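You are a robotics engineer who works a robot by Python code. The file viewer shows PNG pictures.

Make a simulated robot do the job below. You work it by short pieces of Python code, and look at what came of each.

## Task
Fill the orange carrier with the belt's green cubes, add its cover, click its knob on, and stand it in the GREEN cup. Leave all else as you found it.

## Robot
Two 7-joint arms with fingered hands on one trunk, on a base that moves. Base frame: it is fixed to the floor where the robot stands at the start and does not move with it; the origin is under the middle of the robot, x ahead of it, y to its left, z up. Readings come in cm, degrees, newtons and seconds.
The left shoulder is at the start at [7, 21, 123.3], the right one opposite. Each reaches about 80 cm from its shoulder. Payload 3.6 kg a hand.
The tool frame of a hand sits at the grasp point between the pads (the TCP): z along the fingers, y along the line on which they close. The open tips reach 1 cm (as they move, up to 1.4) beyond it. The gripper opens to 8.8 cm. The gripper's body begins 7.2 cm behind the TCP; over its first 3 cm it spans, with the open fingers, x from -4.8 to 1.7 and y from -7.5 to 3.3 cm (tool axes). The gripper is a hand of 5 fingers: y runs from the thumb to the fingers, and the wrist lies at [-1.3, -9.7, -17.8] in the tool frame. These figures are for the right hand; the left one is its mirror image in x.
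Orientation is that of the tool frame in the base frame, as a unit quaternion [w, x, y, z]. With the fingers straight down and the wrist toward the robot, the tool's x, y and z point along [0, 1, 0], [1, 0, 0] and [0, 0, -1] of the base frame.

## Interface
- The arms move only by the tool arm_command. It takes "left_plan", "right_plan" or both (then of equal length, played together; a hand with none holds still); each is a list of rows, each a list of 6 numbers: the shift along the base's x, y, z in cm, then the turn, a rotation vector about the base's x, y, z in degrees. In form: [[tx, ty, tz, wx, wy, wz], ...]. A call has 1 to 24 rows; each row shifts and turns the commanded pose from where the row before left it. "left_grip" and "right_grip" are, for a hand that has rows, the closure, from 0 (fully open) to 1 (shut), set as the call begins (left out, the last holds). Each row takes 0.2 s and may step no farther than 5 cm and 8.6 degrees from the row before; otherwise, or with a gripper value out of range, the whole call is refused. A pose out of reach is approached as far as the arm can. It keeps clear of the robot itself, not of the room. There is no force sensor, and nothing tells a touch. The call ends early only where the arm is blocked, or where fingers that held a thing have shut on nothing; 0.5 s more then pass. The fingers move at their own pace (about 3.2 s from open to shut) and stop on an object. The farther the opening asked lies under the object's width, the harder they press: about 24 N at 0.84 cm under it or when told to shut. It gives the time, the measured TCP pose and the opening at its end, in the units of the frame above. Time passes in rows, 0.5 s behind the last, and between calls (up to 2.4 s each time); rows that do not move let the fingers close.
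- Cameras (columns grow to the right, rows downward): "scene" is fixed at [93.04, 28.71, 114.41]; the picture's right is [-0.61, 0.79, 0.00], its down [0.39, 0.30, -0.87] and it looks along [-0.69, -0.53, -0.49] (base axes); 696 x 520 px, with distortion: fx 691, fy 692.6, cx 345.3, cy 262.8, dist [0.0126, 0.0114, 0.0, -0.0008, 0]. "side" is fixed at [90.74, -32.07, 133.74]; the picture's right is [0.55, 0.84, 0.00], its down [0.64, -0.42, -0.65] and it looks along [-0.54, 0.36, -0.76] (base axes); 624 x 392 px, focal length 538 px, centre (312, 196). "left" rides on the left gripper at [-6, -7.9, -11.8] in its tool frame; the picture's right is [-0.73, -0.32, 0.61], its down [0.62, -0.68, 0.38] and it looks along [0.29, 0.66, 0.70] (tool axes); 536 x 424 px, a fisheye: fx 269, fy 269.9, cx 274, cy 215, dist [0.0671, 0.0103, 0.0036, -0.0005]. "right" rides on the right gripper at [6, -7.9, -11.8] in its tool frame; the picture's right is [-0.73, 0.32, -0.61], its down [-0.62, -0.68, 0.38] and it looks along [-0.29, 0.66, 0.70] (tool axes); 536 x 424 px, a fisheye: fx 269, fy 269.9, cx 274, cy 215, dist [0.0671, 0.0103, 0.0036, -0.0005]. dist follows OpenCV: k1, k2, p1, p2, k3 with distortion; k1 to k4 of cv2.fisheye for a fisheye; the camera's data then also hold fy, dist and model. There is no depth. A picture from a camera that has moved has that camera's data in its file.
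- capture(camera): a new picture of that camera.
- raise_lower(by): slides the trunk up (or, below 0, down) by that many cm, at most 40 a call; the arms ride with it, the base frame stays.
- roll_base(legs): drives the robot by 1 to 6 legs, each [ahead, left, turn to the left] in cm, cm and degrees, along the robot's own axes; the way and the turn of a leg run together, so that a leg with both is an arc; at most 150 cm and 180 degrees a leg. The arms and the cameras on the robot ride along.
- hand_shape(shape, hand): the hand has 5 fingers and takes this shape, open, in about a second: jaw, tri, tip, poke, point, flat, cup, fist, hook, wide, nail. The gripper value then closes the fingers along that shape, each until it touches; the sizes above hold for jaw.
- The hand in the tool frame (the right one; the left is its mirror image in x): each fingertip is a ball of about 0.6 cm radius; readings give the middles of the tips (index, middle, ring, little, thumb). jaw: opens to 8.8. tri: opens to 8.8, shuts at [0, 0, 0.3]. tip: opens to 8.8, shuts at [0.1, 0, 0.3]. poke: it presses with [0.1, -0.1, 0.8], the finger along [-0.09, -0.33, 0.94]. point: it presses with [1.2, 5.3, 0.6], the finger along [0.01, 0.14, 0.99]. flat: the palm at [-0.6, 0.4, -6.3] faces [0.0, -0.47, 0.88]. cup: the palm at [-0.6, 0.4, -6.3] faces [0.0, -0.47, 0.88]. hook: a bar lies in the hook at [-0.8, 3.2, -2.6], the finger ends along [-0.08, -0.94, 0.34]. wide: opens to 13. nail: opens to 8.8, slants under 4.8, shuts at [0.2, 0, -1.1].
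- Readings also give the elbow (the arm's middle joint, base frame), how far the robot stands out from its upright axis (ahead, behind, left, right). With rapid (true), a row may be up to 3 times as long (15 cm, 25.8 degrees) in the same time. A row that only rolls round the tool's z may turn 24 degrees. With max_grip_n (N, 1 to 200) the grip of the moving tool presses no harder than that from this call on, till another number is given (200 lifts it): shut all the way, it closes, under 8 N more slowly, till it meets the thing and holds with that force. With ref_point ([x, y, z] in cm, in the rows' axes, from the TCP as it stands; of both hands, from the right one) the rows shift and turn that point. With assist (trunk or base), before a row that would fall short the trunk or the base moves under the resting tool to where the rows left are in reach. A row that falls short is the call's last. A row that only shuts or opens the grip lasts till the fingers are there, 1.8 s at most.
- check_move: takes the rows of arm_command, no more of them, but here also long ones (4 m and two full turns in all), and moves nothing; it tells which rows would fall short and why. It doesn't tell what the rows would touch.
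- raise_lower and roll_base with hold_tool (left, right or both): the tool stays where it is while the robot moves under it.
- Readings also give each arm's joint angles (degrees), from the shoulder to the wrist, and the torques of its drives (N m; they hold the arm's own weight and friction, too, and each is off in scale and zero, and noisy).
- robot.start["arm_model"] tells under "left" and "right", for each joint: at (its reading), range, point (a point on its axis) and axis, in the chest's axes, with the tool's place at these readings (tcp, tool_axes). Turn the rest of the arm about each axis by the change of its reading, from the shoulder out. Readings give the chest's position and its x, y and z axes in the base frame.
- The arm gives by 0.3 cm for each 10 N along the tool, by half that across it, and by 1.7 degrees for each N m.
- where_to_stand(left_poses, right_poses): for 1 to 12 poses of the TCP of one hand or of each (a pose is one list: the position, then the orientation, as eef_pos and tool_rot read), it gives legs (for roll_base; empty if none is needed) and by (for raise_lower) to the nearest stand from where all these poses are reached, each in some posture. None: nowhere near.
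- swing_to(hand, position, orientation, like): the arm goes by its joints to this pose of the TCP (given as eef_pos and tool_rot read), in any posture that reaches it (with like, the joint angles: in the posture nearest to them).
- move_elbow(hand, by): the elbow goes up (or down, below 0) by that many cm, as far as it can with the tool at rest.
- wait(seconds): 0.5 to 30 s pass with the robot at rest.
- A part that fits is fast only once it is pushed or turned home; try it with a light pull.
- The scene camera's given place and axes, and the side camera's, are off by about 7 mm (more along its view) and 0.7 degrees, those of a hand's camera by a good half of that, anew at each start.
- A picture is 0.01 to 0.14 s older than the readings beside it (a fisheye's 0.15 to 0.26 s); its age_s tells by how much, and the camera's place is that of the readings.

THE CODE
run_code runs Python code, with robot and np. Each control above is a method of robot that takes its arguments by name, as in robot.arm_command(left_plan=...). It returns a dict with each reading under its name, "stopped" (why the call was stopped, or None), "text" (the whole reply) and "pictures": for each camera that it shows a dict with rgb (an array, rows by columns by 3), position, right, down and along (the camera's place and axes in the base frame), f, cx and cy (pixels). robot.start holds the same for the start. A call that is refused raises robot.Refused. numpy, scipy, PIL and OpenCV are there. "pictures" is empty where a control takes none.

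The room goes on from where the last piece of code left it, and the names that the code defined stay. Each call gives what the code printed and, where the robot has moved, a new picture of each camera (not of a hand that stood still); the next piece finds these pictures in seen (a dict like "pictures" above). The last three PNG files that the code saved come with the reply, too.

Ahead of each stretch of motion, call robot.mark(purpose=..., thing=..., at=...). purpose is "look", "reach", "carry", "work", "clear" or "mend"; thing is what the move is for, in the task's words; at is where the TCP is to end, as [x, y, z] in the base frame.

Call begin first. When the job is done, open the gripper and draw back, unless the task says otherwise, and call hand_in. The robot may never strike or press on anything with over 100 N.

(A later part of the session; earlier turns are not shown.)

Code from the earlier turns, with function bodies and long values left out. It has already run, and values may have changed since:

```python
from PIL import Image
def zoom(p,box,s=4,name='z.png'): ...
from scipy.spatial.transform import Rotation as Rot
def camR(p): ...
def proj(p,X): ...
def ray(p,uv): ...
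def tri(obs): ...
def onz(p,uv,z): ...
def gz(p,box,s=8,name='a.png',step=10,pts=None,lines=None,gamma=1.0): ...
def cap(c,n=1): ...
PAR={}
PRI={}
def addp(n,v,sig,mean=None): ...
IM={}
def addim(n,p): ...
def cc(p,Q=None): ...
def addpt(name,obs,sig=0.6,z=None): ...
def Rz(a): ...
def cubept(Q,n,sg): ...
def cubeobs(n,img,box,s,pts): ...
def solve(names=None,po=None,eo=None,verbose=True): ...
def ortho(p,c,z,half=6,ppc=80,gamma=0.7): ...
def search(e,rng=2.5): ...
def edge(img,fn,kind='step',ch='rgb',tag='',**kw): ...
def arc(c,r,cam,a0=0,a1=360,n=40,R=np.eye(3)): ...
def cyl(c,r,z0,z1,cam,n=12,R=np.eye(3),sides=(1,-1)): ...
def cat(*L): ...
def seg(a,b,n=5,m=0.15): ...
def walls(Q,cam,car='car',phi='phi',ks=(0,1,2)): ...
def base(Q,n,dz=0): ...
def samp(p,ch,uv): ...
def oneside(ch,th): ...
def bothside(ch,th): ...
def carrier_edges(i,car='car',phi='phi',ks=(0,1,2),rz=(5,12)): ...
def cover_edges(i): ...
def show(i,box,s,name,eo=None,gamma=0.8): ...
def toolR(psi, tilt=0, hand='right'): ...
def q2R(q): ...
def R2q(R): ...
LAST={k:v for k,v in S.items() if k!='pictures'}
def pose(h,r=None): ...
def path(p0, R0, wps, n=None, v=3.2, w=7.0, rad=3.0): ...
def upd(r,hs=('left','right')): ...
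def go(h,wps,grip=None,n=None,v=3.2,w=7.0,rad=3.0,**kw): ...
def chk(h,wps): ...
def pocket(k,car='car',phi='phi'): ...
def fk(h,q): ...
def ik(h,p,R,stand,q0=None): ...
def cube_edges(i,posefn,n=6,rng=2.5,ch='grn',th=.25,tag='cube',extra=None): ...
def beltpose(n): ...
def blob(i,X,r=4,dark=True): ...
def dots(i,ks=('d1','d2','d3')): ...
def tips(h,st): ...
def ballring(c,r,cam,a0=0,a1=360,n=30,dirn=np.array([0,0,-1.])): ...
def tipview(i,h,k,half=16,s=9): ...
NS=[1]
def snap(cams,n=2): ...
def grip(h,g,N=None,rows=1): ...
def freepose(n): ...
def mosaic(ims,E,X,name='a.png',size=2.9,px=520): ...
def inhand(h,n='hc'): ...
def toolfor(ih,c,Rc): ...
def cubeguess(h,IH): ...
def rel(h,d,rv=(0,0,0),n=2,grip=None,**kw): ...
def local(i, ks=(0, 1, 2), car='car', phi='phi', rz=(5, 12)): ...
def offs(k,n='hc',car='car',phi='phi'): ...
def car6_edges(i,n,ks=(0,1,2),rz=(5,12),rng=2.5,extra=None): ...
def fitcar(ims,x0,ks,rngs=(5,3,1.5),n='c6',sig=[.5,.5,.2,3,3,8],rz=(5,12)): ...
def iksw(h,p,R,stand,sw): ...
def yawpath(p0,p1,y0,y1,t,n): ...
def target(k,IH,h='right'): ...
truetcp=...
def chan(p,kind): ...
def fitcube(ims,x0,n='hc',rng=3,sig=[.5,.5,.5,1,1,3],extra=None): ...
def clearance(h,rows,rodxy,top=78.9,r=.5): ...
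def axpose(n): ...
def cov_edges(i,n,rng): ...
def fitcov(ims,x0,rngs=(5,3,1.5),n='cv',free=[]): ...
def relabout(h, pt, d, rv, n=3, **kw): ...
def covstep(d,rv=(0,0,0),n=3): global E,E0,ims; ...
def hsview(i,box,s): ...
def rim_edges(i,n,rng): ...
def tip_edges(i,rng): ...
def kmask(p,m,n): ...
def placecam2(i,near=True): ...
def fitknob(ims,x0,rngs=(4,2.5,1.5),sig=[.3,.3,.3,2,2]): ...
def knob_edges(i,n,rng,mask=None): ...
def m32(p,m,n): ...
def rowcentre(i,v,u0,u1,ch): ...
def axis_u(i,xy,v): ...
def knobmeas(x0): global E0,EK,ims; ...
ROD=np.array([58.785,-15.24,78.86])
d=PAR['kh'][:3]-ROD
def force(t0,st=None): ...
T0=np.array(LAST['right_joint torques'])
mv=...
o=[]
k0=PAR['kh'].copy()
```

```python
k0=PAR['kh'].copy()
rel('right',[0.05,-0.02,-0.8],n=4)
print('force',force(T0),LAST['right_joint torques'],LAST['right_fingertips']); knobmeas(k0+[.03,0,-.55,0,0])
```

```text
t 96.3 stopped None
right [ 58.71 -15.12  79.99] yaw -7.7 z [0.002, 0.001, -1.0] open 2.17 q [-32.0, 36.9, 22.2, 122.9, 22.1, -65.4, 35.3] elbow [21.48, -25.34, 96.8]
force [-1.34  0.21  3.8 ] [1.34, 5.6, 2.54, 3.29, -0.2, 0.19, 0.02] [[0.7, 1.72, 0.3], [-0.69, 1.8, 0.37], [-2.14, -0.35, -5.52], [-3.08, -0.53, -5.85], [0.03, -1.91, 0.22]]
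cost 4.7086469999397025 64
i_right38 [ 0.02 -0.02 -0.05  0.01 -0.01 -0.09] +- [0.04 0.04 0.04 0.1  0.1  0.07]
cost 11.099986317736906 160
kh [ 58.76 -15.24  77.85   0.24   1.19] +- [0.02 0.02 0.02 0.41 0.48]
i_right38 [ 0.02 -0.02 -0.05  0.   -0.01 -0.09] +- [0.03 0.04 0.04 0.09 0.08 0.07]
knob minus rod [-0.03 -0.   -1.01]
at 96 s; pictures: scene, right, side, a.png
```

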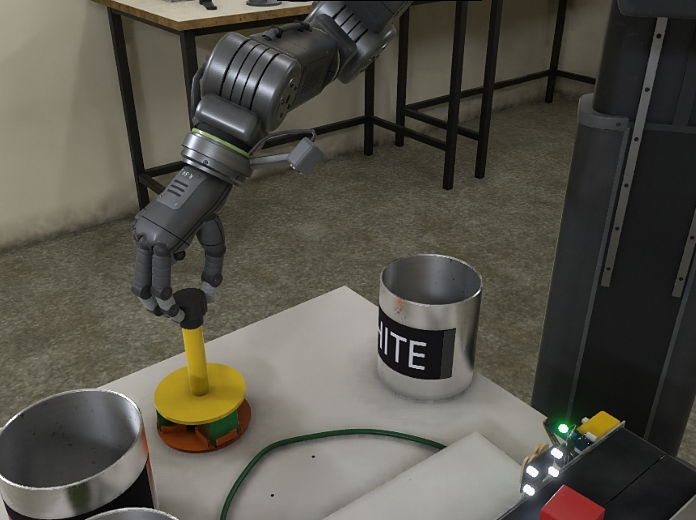

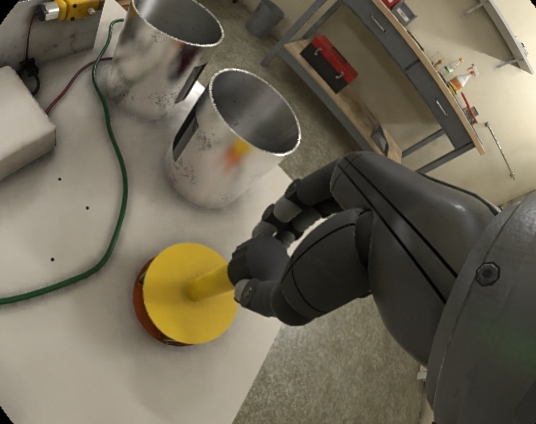

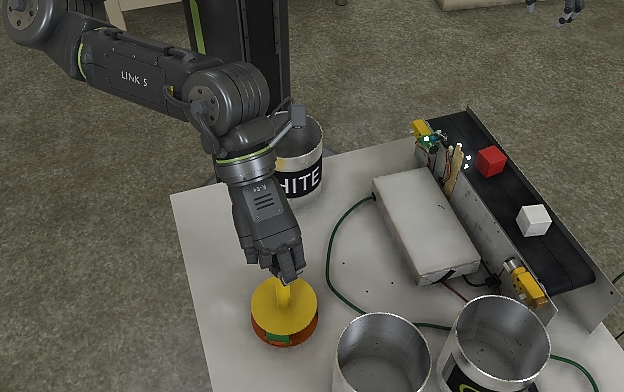

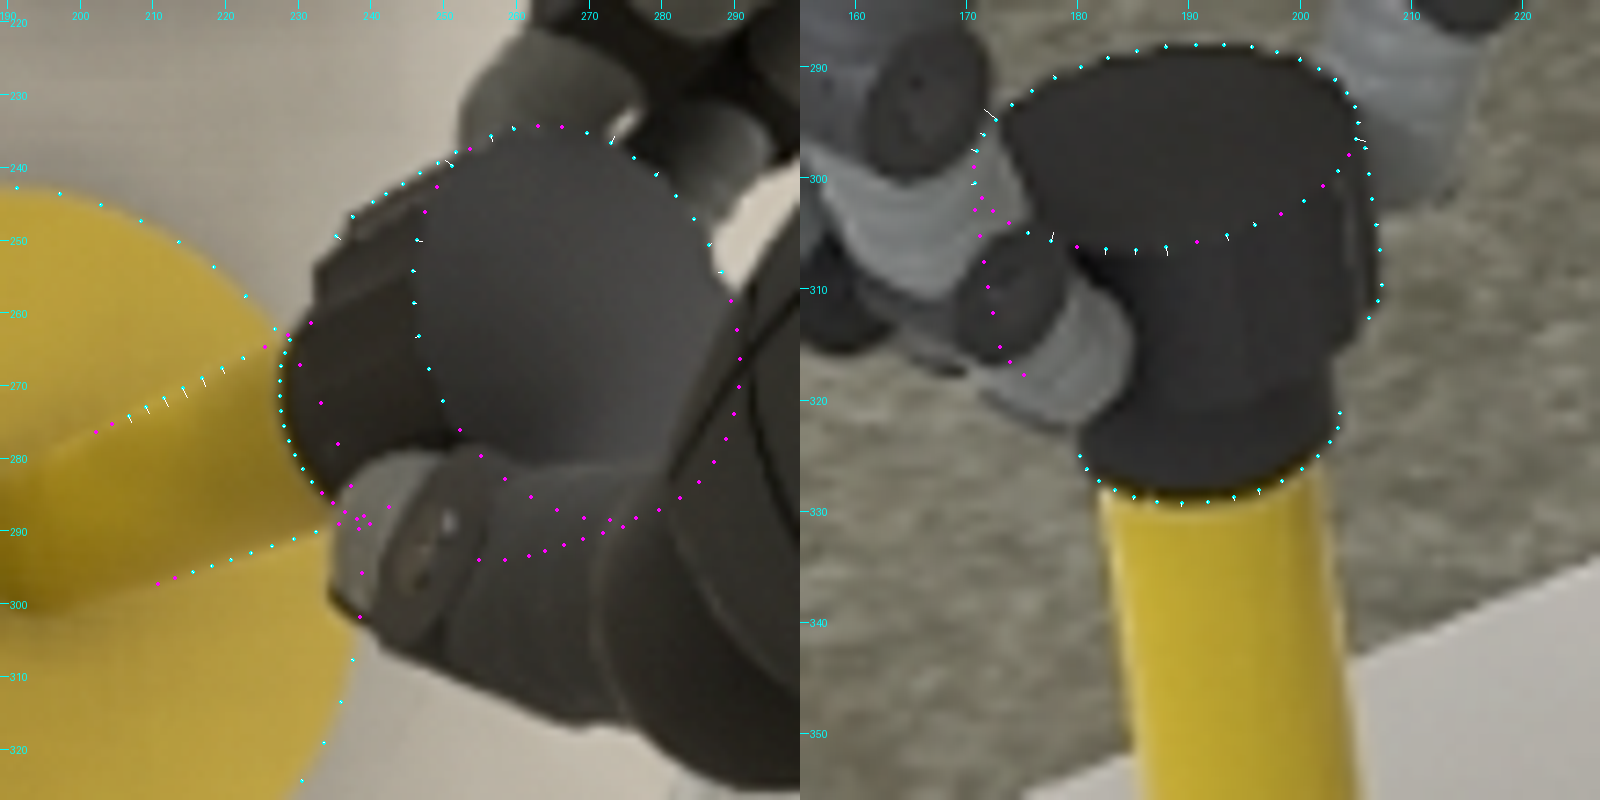

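```python
k0=PAR['kh'].copy()
rel('right',[0,0,-0.55],n=3)
print('force',force(T0),LAST['right_joint torques'],LAST['right_fingertips']); knobmeas(k0+[0,0,-.1,0,0])
```

```text
t 97.3 stopped None
right [ 58.91 -15.13  79.79] yaw -7.9 z [0.009, 0.002, -1.0] open 2.21 q [-32.3, 37.4, 21.6, 122.5, 21.7, -64.5, 36.2] elbow [21.73, -25.31, 96.7]
force [-1.57  0.17 11.53] [-0.92, 4.33, 0.77, 0.95, 0.21, -0.4, -0.04] [[0.7, 1.72, 0.3], [-0.69, 1.8, 0.37], [-2.14, -0.35, -5.52], [-3.08, -0.53, -5.85], [0.03, -1.91, 0.22]]
cost 6.61198228651552 66
i_right39 [-0.14 -0.05  0.03 -0.01 -0.06 -0.03] +- [0.04 0.04 0.04 0.1  0.1  0.07]
cost 12.355793391201235 162
kh [ 58.74 -15.21  77.75   0.24   0.83] +- [0.02 0.02 0.02 0.39 0.46]
i_right39 [-0.14 -0.05  0.03 -0.01 -0.06 -0.03] +- [0.03 0.04 0.04 0.1  0.08 0.07]
knob minus rod [-0.05  0.03 -1.11]
at 97 s; pictures: scene, side, a.png
```

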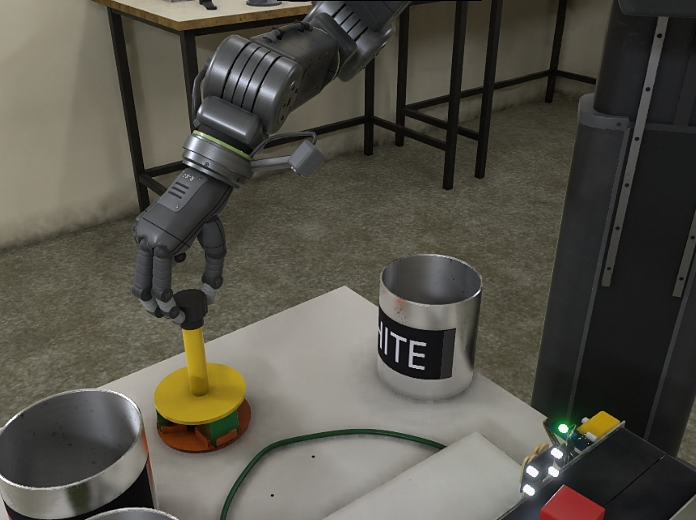

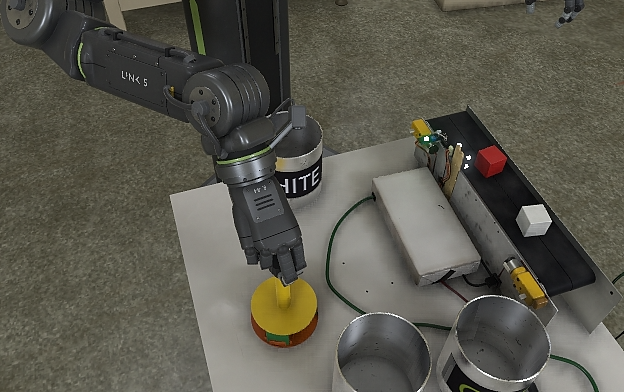

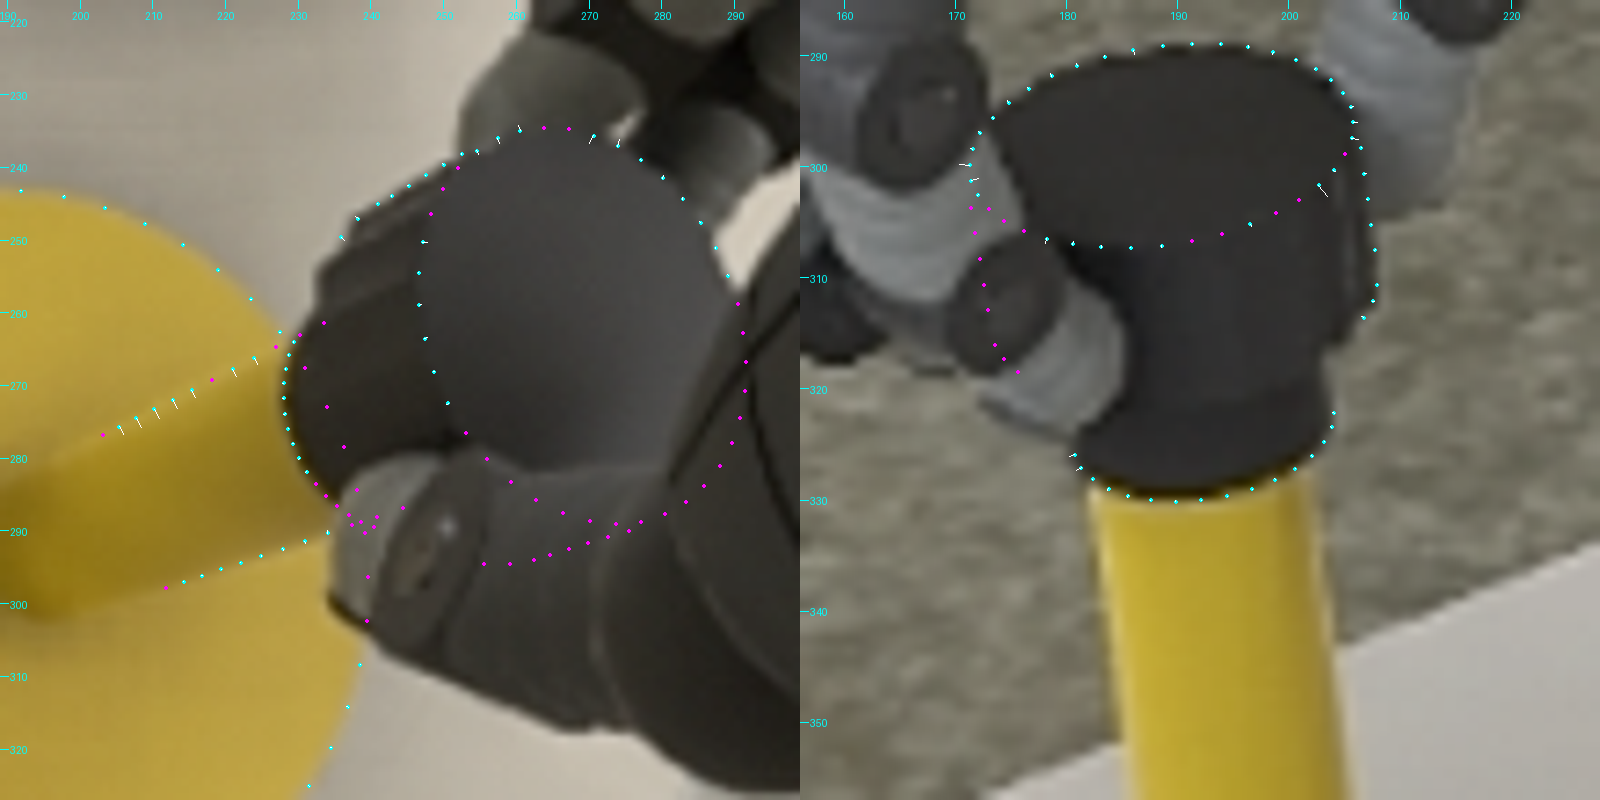

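```python
k0=PAR['kh'].copy()
rel('right',[0,0,-0.45],n=2)
print('force',force(T0),LAST['right_fingertips']); knobmeas(k0+[0,0,-.03,0,0])
k0=PAR['kh'].copy()
robot.mark(purpose='work',thing='knob',at=[58.8,-15.15,81.1])
upd(robot.arm_command(right_plan=[[0,0,.5,0,0,0],[0,0,.5,0,0,0],[0,0,.4,0,0,0],[0,0,.4,0,0,0],[0,0,.3,0,0,0]]),('right',))
print('force',force(T0),LAST['right_fingertips'])
ims=snap(['right','side','scene'])
cv_rest=PAR['cv'].copy(); c6_rest=PAR['c6'].copy()
a=np.hstack([IM[i]['rgb'][260:470,130:270] for i in ['scene38',f'scene{NS[0]-1}',ims[2]]]); Image.fromarray(a).resize((a.shape[1]*4,a.shape[0]*4),Image.BICUBIC).save('b.png')
```

```text
t 98.2 stopped None
right [ 58.94 -15.04  79.77] yaw -7.9 z [0.008, -0.001, -1.0] open 2.24 q [-32.1, 37.3, 21.3, 122.1, 21.3, -64.1, 36.3] elbow [21.5, -25.36, 96.77]
force [-0.3  -0.81 16.9 ] [[0.88, 1.64, 0.16], [-0.68, 1.7, 0.18], [-2.14, -0.35, -5.52], [-3.08, -0.53, -5.85], [-0.13, -1.93, 0.24]]
cost 4.506040677702476 64
i_right40 [-0.1   0.04  0.03 -0.05 -0.02 -0.02] +- [0.04 0.04 0.04 0.1  0.1  0.07]
cost 11.191894039705923 159
kh [ 58.75 -15.2   77.75   0.3    0.6 ] +- [0.02 0.02 0.02 0.4  0.47]
i_right40 [-0.12  0.05  0.04 -0.04  0.02 -0.02] +- [0.03 0.04 0.04 0.1  0.08 0.07]
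knob minus rod [-0.04  0.04 -1.11]
t 99.7 stopped None
right [ 58.78 -15.23  81.08] yaw -7.9 z [0.003, 0.003, -1.0] open 2.12 q [-32.6, 38.2, 23.0, 124.2, 23.1, -66.7, 36.3] elbow [21.57, -25.65, 97.17]
force [ 0.04  0.04 -1.69] [[0.73, 1.71, 0.33], [-0.7, 1.8, 0.29], [-2.14, -0.35, -5.52], [-3.08, -0.53, -5.85], [0.04, -1.89, 0.28]]
at 100 s; pictures: scene, right, side, a.png, b.png
```

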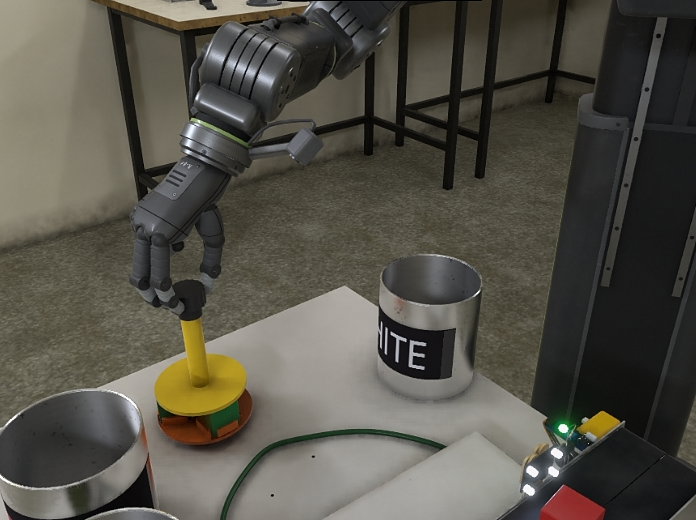

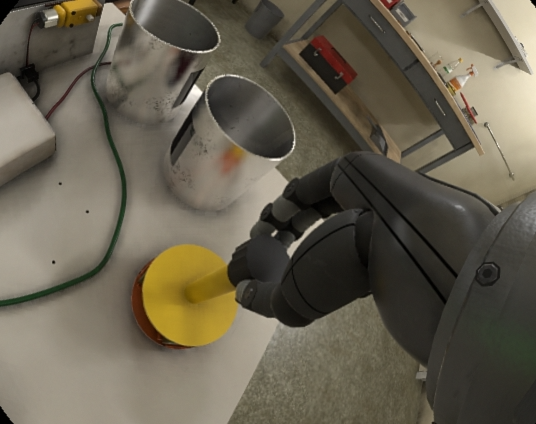

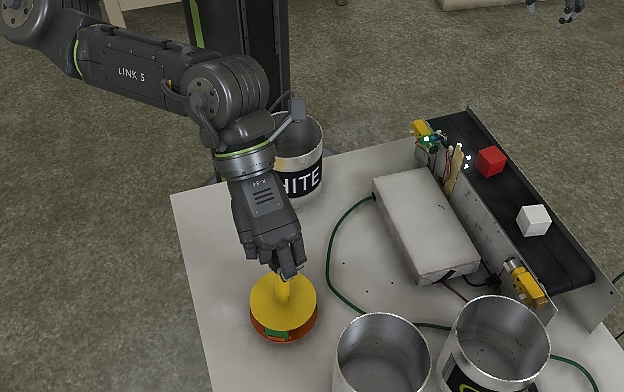

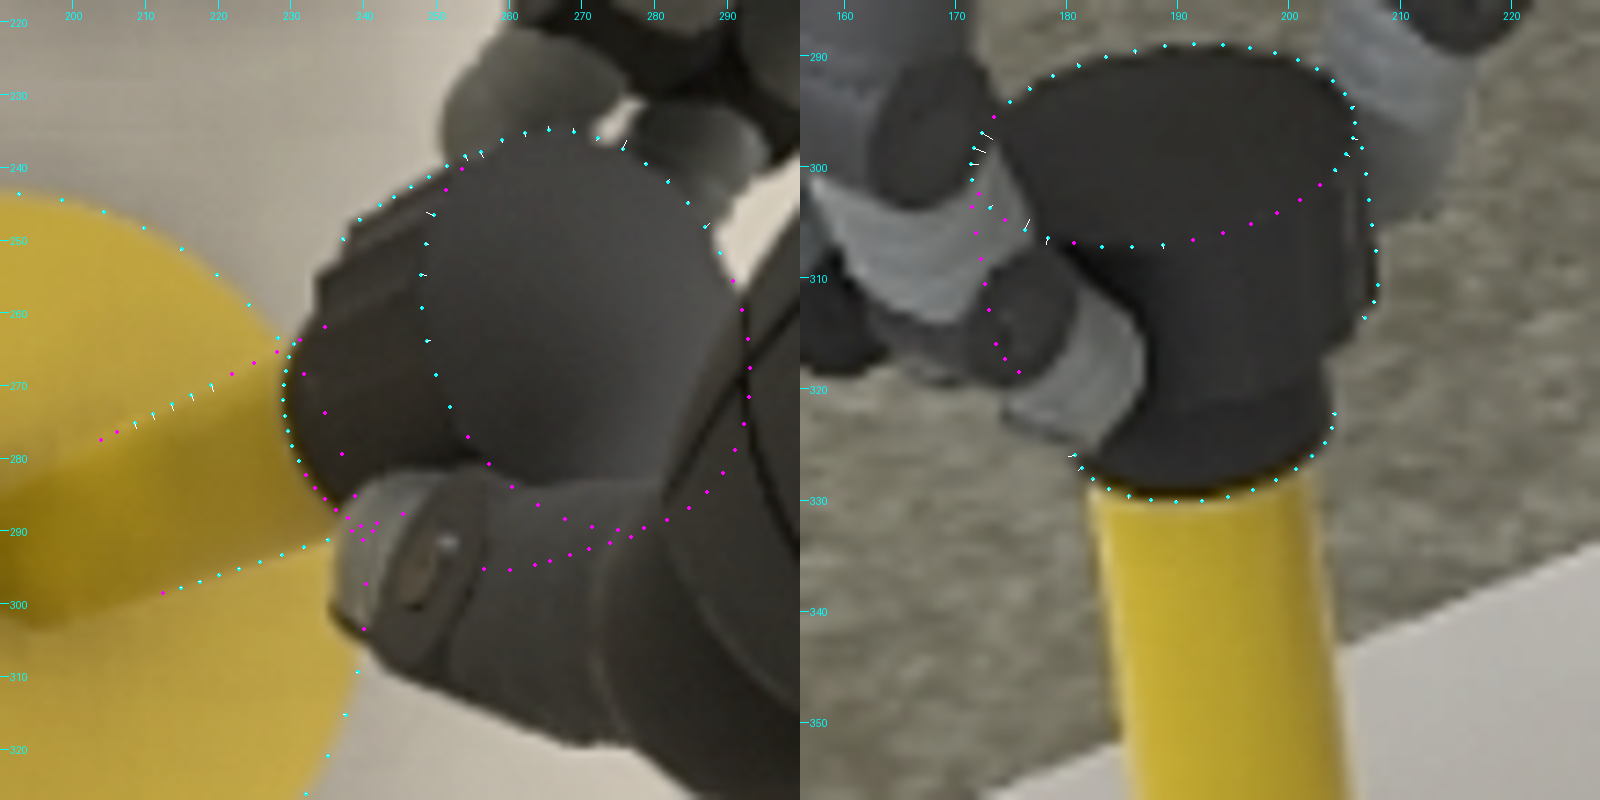

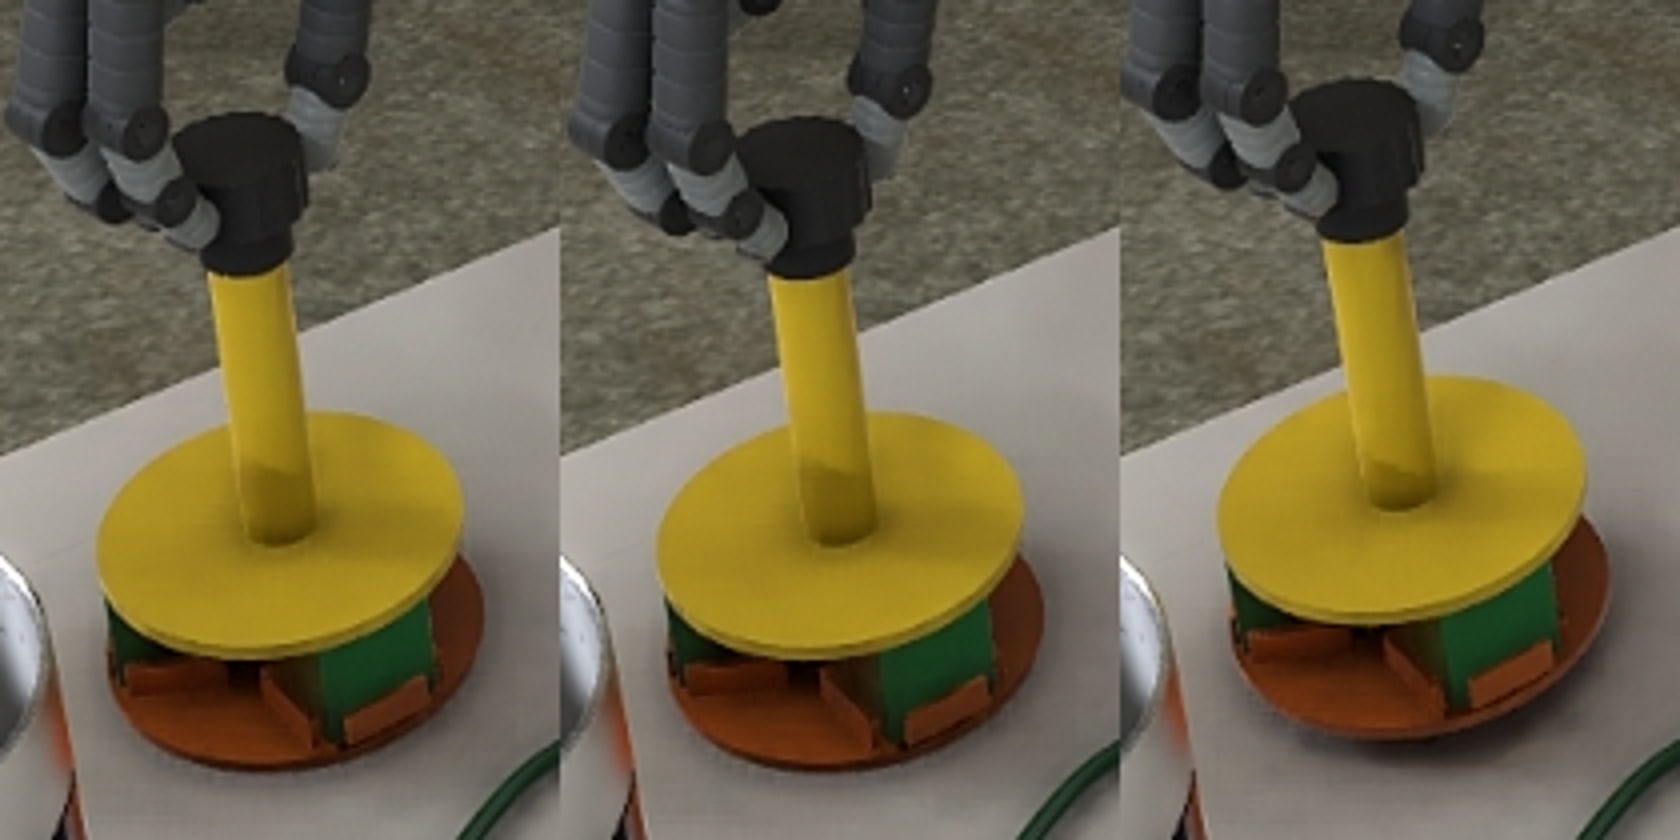

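```python
p,R=pose('right')
E=fitcov(ims,cv_rest+[0,0,1.05,0,0],(4,2,1.5),free=['i_'+ims[0]])
b,Rc=axpose('cv')(PAR); HC=cv_rest[2]-66.11; bot=b-Rc[:,2]*HC; tp,_=truetcp(ims[0]); offc=tp-bot; print(bot,offc,HC)
CG=PAR['cupG'].copy(); pT=np.r_[CG[:2],CG[2]]+offc; R2=Rz(8)@R
wps=[(p+[0,0,5],None),([61,-11,pT[2]+3.2],None),(pT+[0,0,3.2],R2),(pT+[0,0,1.0],R2)]
rows=path(p,R,wps,v=2.1,rad=2.5); print(len(rows))
c=robot.check_move(right_plan=rows[:23]+[[0,0,-12.5,0,0,0]])['text']; print(c)
B=bot+np.cumsum(np.array(rows)[:,:3],0); print(np.hypot(np.maximum(np.linalg.norm(B[:,:2]-PAR['cupR'][:2],axis=1)-9.9,0),np.maximum(B[:,2]-77.85,0)))
if c.startswith('every') and len(rows)<=24:
    robot.mark(purpose='carry',thing='orange carrier',at=[float(x) for x in pT-[0,0,11.4]])
    upd(robot.arm_command(right_plan=rows),('right',)); print(LAST['right_fingertips'],LAST['right_joint torques'])
    ims=snap(['right','side','scene'])
```

```text
cost 10.967541371621298 158
cv [ 58.64 -15.22  70.49   0.68   1.41] +- [0.02 0.02 0.02 0.2  0.18]
i_right41 [-0.04  0.03 -0.01 -0.05 -0.05 -0.  ] +- [0.03 0.03 0.03 0.07 0.07 0.08]
[ 58.55 -15.18  67.11] [ 0.18 -0.02 13.93] 3.382393103037856
21
right hand would fall short: row 22 (row 22: joint 1, 2 at its end (1 is at the shoulder); short by 6.0 cm and 0.0 degrees; another posture of the arm reaches the last pose; with assist the robot looks for a place from which the rows are in reach)
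right fingertips at the last pose, as now bent (base frame): [[81.6, 1.9, 79.8], [81.7, 0.4, 79.8], [79.5, -1.0, 85.6], [79.4, -2.0, 86.0], [78.0, 1.1, 79.9]]
[6.09 6.08 5.89 5.46 4.88 4.35 4.08 3.96 3.54 3.1  3.08 3.08 3.08 3.08 3.08 3.08 3.17 3.79 4.58 4.16 3.94]
at 100 s; pictures: scene, side
```

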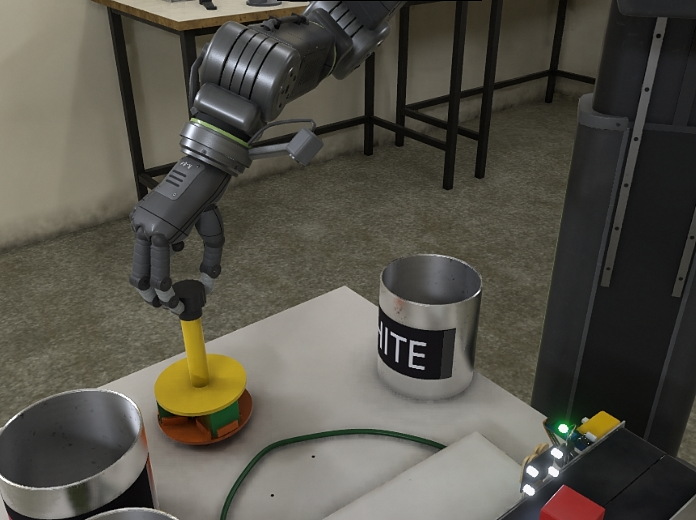

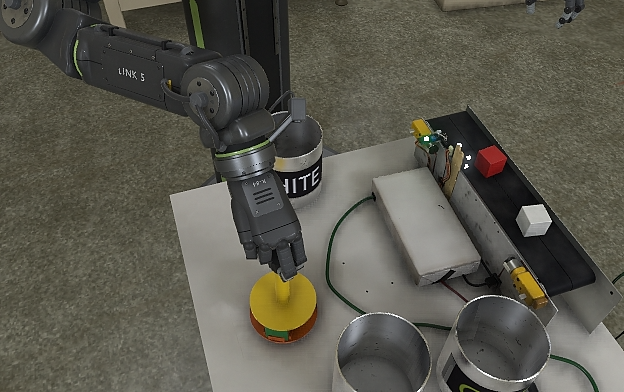

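```python
UP=13.5
p,R=pose('right'); R2=Rot.from_rotvec(np.radians([-.5,-1.1,0])).as_matrix()@R; R2=Rz(12)@R2
pT=np.r_[CG[:2],CG[2]]+R2@R.T@offc; print(pT)
wps=[(np.r_[pT[:2],p[2]],R2),(pT+[0,0,1.0-UP],R2)]
rows=path(p,R,wps,v=2.1,rad=1.5); print(len(rows))
print(robot.check_move(right_plan=rows+[[0,0,-6,0,0,0],[0,0,-6.6,0,0,0],[0,0,8,0,0,0]])['text'])
for z in (93,80.3): print([iksw('right',np.r_[pT[:2],z],R2,(11,13.9,20,118.2+UP),sw) for sw in (30,60)])
```

```text
[79.49  1.2  91.7 ]
15
every row is in reach
right fingertips at the last pose, as now bent (base frame): [[81.2, 2.1, 74.2], [81.4, 0.6, 74.3], [79.2, -0.9, 80.0], [79.1, -1.9, 80.4], [77.6, 1.0, 74.3]]
[([24, 26, -8, 79, 15, -65, 20], 0.0), ([33, 43, -37, 79, 27, -58, 41], 0.0)]
[([27, 20, -12, 52, 12, -40, 19], 0.0), ([33, 31, -43, 52, 22, -36, 40], 0.0)]
at 100 s; pictures: scene, side
```

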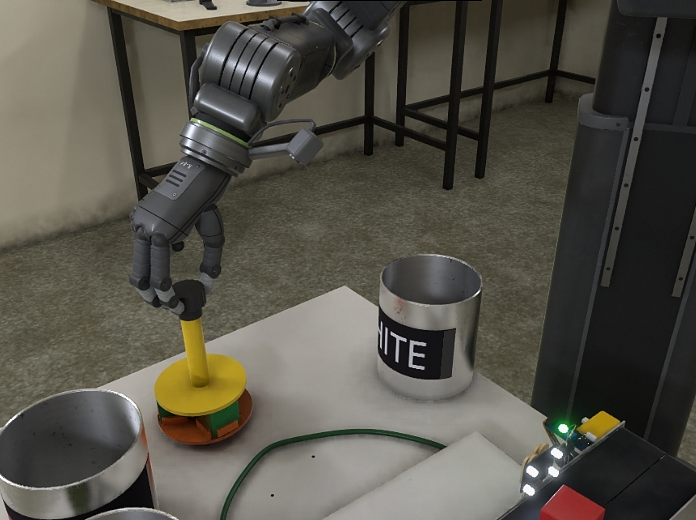

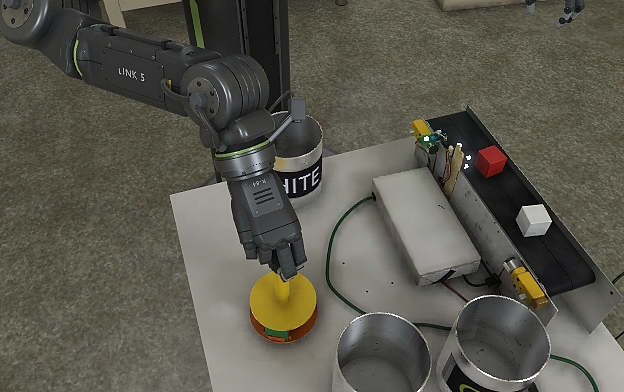

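```python
robot.mark(purpose='carry',thing='orange carrier',at=[float(x) for x in pT-[0,0,11.4]])
upd(robot.raise_lower(by=UP),('right',))
p,R=pose('right')
if p[2]>94 and LAST['right_opening']>1.9:
    go('right',[(np.r_[pT[:2],p[2]],R2),(pT+[0,0,1.0],R2)],v=2.1,rad=1.5); print(LAST['right_fingertips'],LAST['right_joint torques'])
    ims=snap(['right','side','scene'])
    i=ims[0]; PRI['i_'+i]=(np.zeros(6),np.array([.1]*3+[.12]*3))
    p,R=pose('right')
    E=fitcov(ims,np.r_[p-(pT-CG[:3])+[0,0,HC],0,0],(7,4,2,1.5),free=['i_'+i])
    b,Rc=axpose('cv')(PAR); bot=b-Rc[:,2]*HC; print('bottom minus rim centre',bot-CG[:3])
    ER=sum([rim_edges(j,'cupG',2) for j in ims],[])
    mosaic(ims,E+ER,b-[0,0,2],size=7.5,px=640)
```

```text
t 101.9 stopped None
right [ 58.71 -15.09  94.48] yaw -7.9 z [-0.001, 0.002, -1.0] open 2.15 q [-32.6, 38.3, 22.8, 124.2, 23.0, -66.6, 36.5] elbow [21.59, -25.91, 110.25]
t 105.6 stopped None
right [79.68  1.06 92.82] yaw 4.1 z [0.015, 0.002, -1.0] open 2.15 q [24.7, 29.6, -13.8, 79.8, 17.4, -63.8, 25.2] elbow [42.77, -12.59, 108.45]
[[0.82, 1.57, 0.31], [-0.7, 1.8, 0.29], [-2.14, -0.35, -5.52], [-3.08, -0.53, -5.85], [-0.13, -1.8, 0.19]] [9.11, 4.33, 3.02, 5.32, -0.27, 0.77, 0.02]
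cost 9.579848505157075 142
cv [79.58  1.14 82.32  0.67  0.07] +- [0.01 0.01 0.02 0.18 0.13]
i_right42 [-0.12  0.03  0.   -0.01 -0.08  0.03] +- [0.05 0.05 0.05 0.11 0.11 0.12]
bottom minus rim centre [-0.02  0.05  1.17]
at 106 s; pictures: scene, right, left, side, a.png
```

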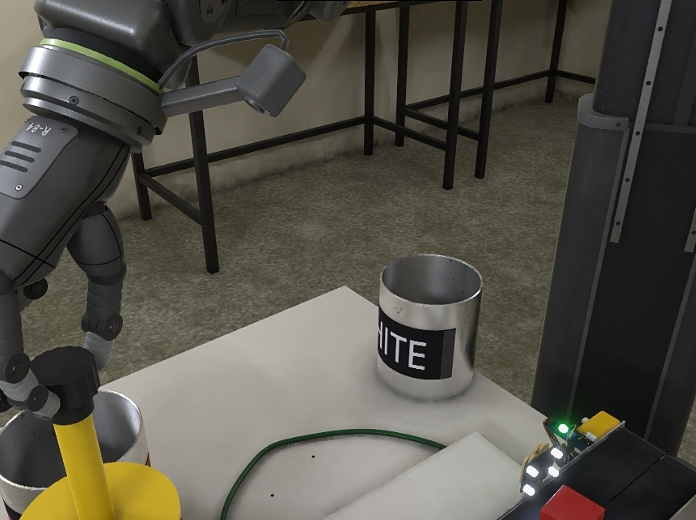

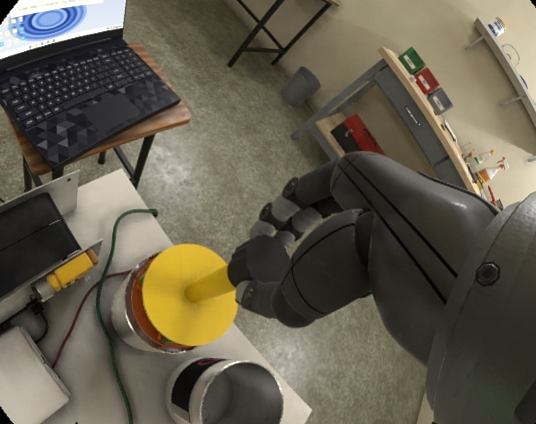

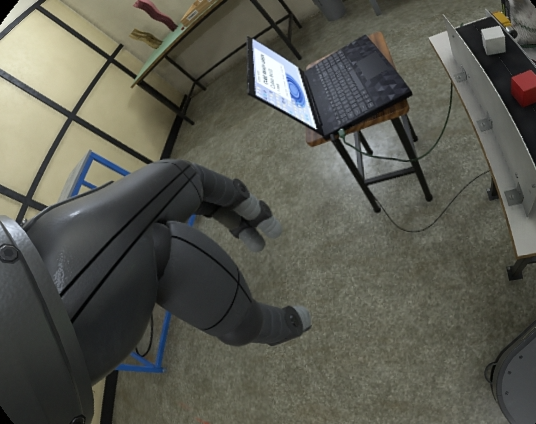

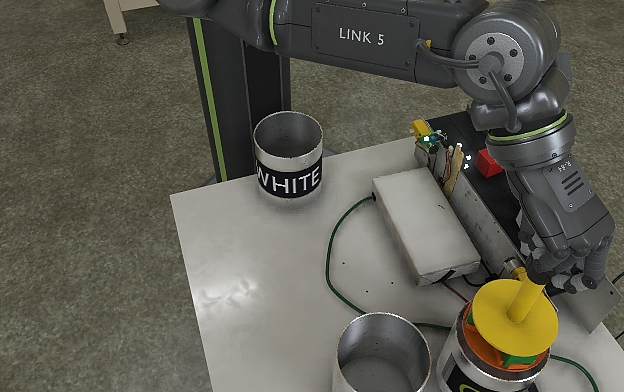

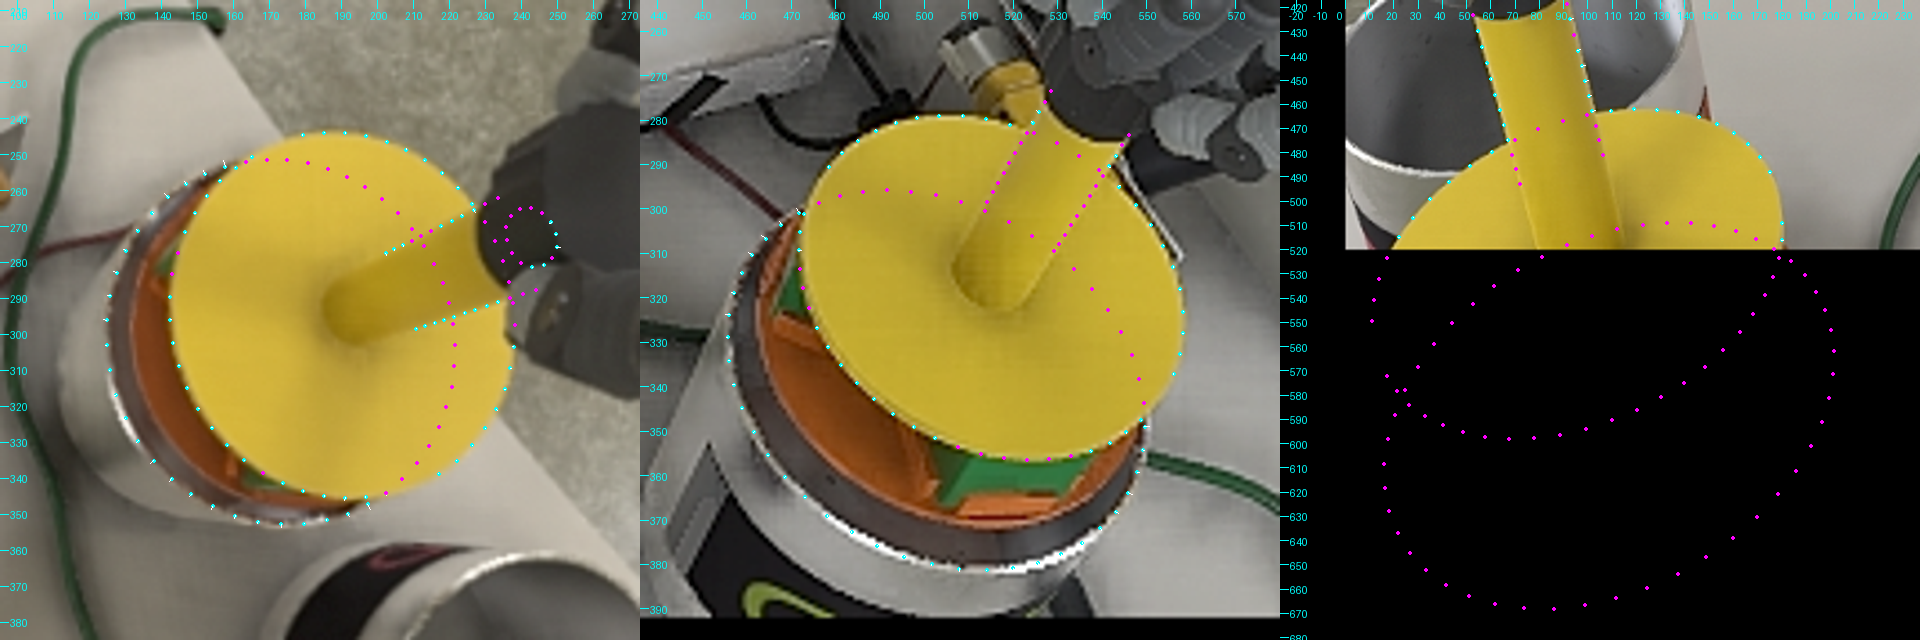

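```python
dz=[.7,1.2,1.6,1.8,1.8,1.7,1.4,1.0,.6,.35]; print(sum(dz))
upd(robot.arm_command(right_plan=[[0,0,-d,0,0,0] for d in dz]),('right',)); print(LAST['right_fingertips'],LAST['right_joint torques'])
def cupmeas(dz):
    global ims
    ims=snap(['right','side','scene']); i=ims[0]; PRI['i_'+i]=(np.zeros(6),np.array([.1]*3+[.12]*3))
    for g in(4,2):
        ER=rim_edges(i,'cupG',g); ER[0]['ok']&=ER[0]['m'][:,0]<235; solve(['i_'+i],[],ER,verbose=g==2)
    ER+=rim_edges(ims[1],'cupG',2)+rim_edges(ims[2],'cupG',2)
    E=fitcov(ims,PAR['cv']-[0,0,dz,0,0],(5,3,1.5))
    b,Rc=axpose('cv')(PAR); bot=b-Rc[:,2]*HC; print('bottom',bot,'minus centre',bot[:2]-CG[:2],'tcp',truetcp(i)[0])
    mosaic(ims[:2],E+ER,CG[:3]-[0,0,1],size=7.5,px=800)
cupmeas(sum(dz)); T1=np.array(LAST['right_joint torques'])
```

```text
12.15
t 108.1 stopped None
right [79.57  1.2  80.6 ] yaw 3.9 z [0.02, 0.001, -1.0] open 2.15 q [26.2, 22.5, -16.4, 54.0, 13.5, -40.8, 23.0] elbow [42.84, -8.68, 107.3]
[[0.82, 1.57, 0.31], [-0.7, 1.8, 0.29], [-2.14, -0.35, -5.52], [-3.08, -0.53, -5.85], [-0.13, -1.8, 0.19]] [9.95, 3.48, 1.87, 5.32, -0.08, 0.78, -0.01]
cost 4.9330090374056885 28
i_right43 [-0.14  0.03 -0.05 -0.02 -0.06  0.01] +- [0.05 0.04 0.08 0.11 0.11 0.12]
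cost 3.201149432582187 34
cv [79.59  1.07 70.25 -0.56 -0.87] +- [0.03 0.07 0.12 0.83 0.6 ]
bottom [79.64  1.04 66.87] minus centre [ 0.05 -0.08] tcp [79.46  1.3  80.53]
at 108 s; pictures: scene, right, side, a.png
```

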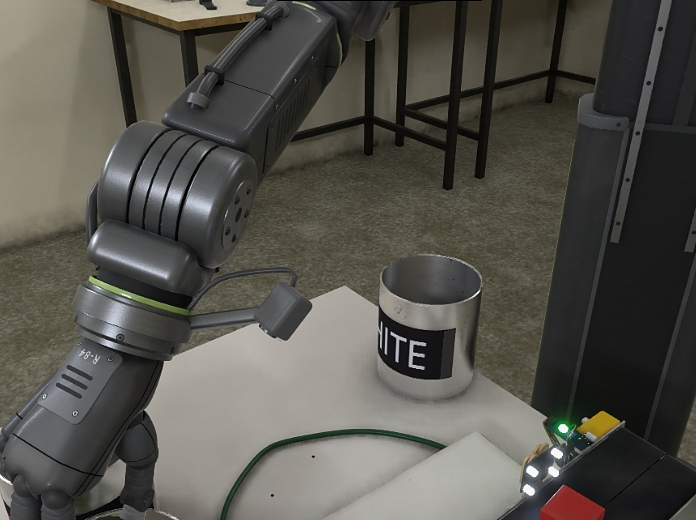

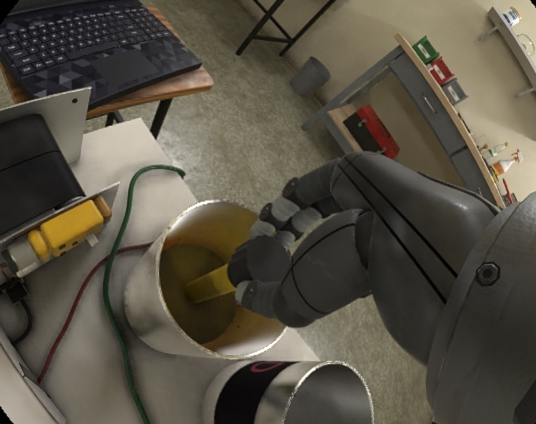

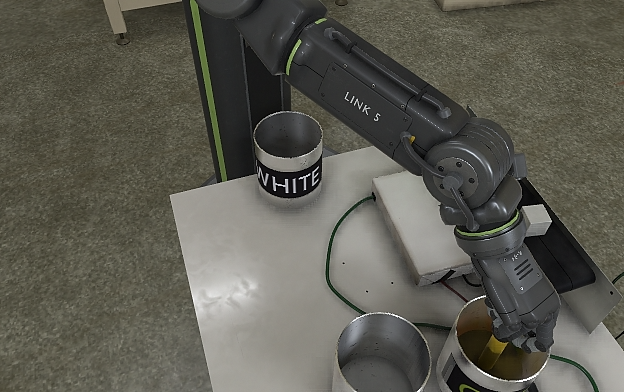

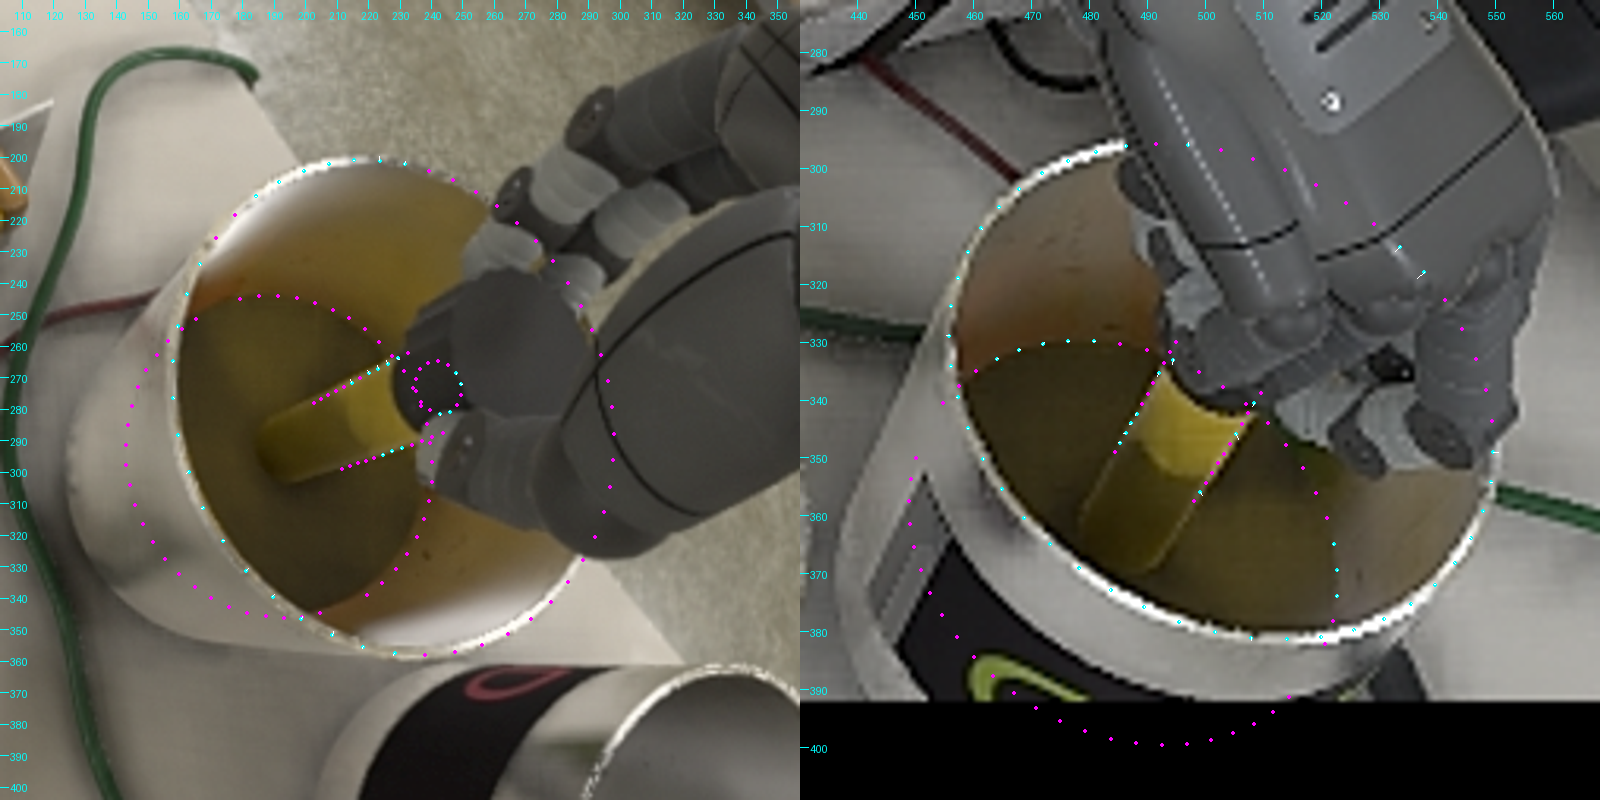

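```python
rel('right',[0,0,-0.58],n=3); print('force',force(T1),LAST['right_joint torques'])
```

```text
t 109.0 stopped None
right [79.63  1.23 80.24] yaw 3.9 z [0.02, 0.001, -1.0] open 2.16 q [26.7, 22.1, -16.5, 52.6, 13.3, -39.8, 22.8] elbow [42.52, -8.55, 107.35]
force [1.37 0.02 4.78] [7.08, 2.45, 1.04, 3.18, 0.01, 0.03, 0.01]
at 109 s; pictures: scene, side
```

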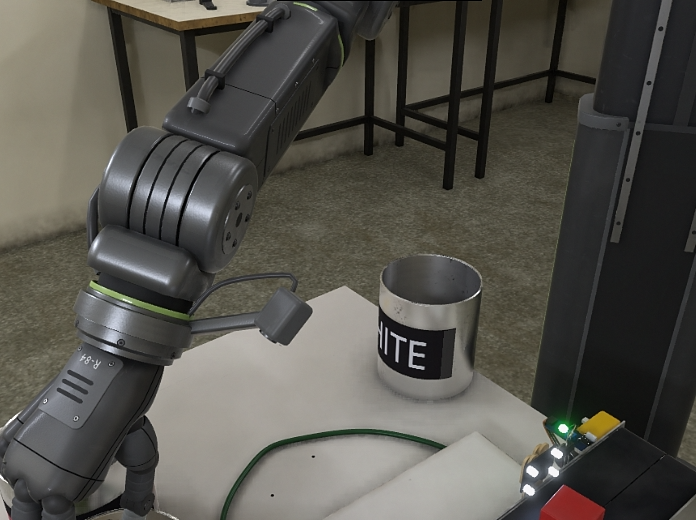

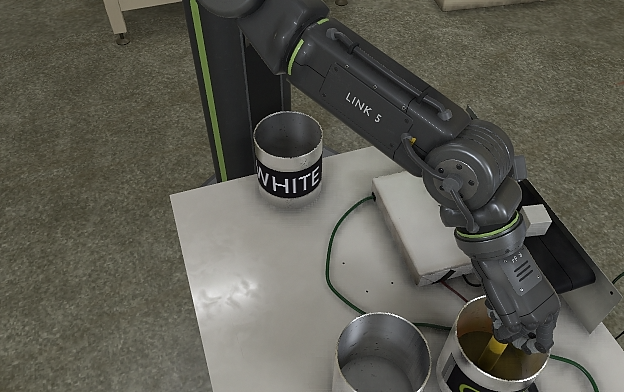

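```python
robot.mark(purpose='clear',thing='orange carrier',at=[63,-6,91])
grip('right',0.48)
p,R=pose('right')
go('right',[(p+[0,0,7],None),([63,-6,91],None)],grip=0.0,v=2.8,rad=2.5)
ims=snap(['right','side','scene'])
addp('cupG2',CG,.5)
for g in (3,1.5):
    ER=sum([rim_edges(j,'cupG2',g) for j in ims],[]); solve(['cupG2'],[],ER,verbose=g==1.5)
addp('kf',np.r_[CG[:2],78.0,0,0],[.5,.5,.5,.5,.5])
for g in (4,2,1.5):
    EK=sum([knob_edges(j,'kf',g) for j in ims[:2]],[]); solve(['kf'],[],EK,verbose=g==1.5)
mosaic(ims[:2],[],CG[:3]-[0,0,1],size=8,px=750)
Image.fromarray(np.abs(IM[ims[1]]['rgbf']-IM['side0']['rgbf']).clip(0,85).astype(np.uint8)*3).resize((1248,784)).save('b.png')
```

```text
t 110.7 stopped None
right [79.64  1.14 79.99] yaw 3.9 z [0.02, 0.001, -1.0] open 4.53 q [26.7, 22.1, -16.5, 52.2, 13.3, -39.5, 22.7] elbow [42.52, -8.55, 107.35]
[[0.8, 2.88, 0.34], [-0.82, 2.94, 0.32], [-2.06, -0.63, -4.8], [-3.08, -0.54, -5.38], [0.09, -2.97, 0.23]]
t 113.4 stopped None
right [62.67 -5.84 91.22] yaw 3.9 z [0.02, 0.001, -1.0] open 8.08 q [-15.8, 40.0, 1.2, 116.5, 17.3, -63.3, 36.1] elbow [27.92, -23.54, 108.3]
cost 7.013258113792684 108
cupG2 [79.64  1.1  77.85  5.14] +- [0.01 0.01 0.02 0.01]
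cost 10.946239581789909 143
kf [79.64  1.02 78.26  0.03 -0.04] +- [0.02 0.02 0.02 0.41 0.41]
at 115 s; pictures: scene, right, side, a.png, b.png
```

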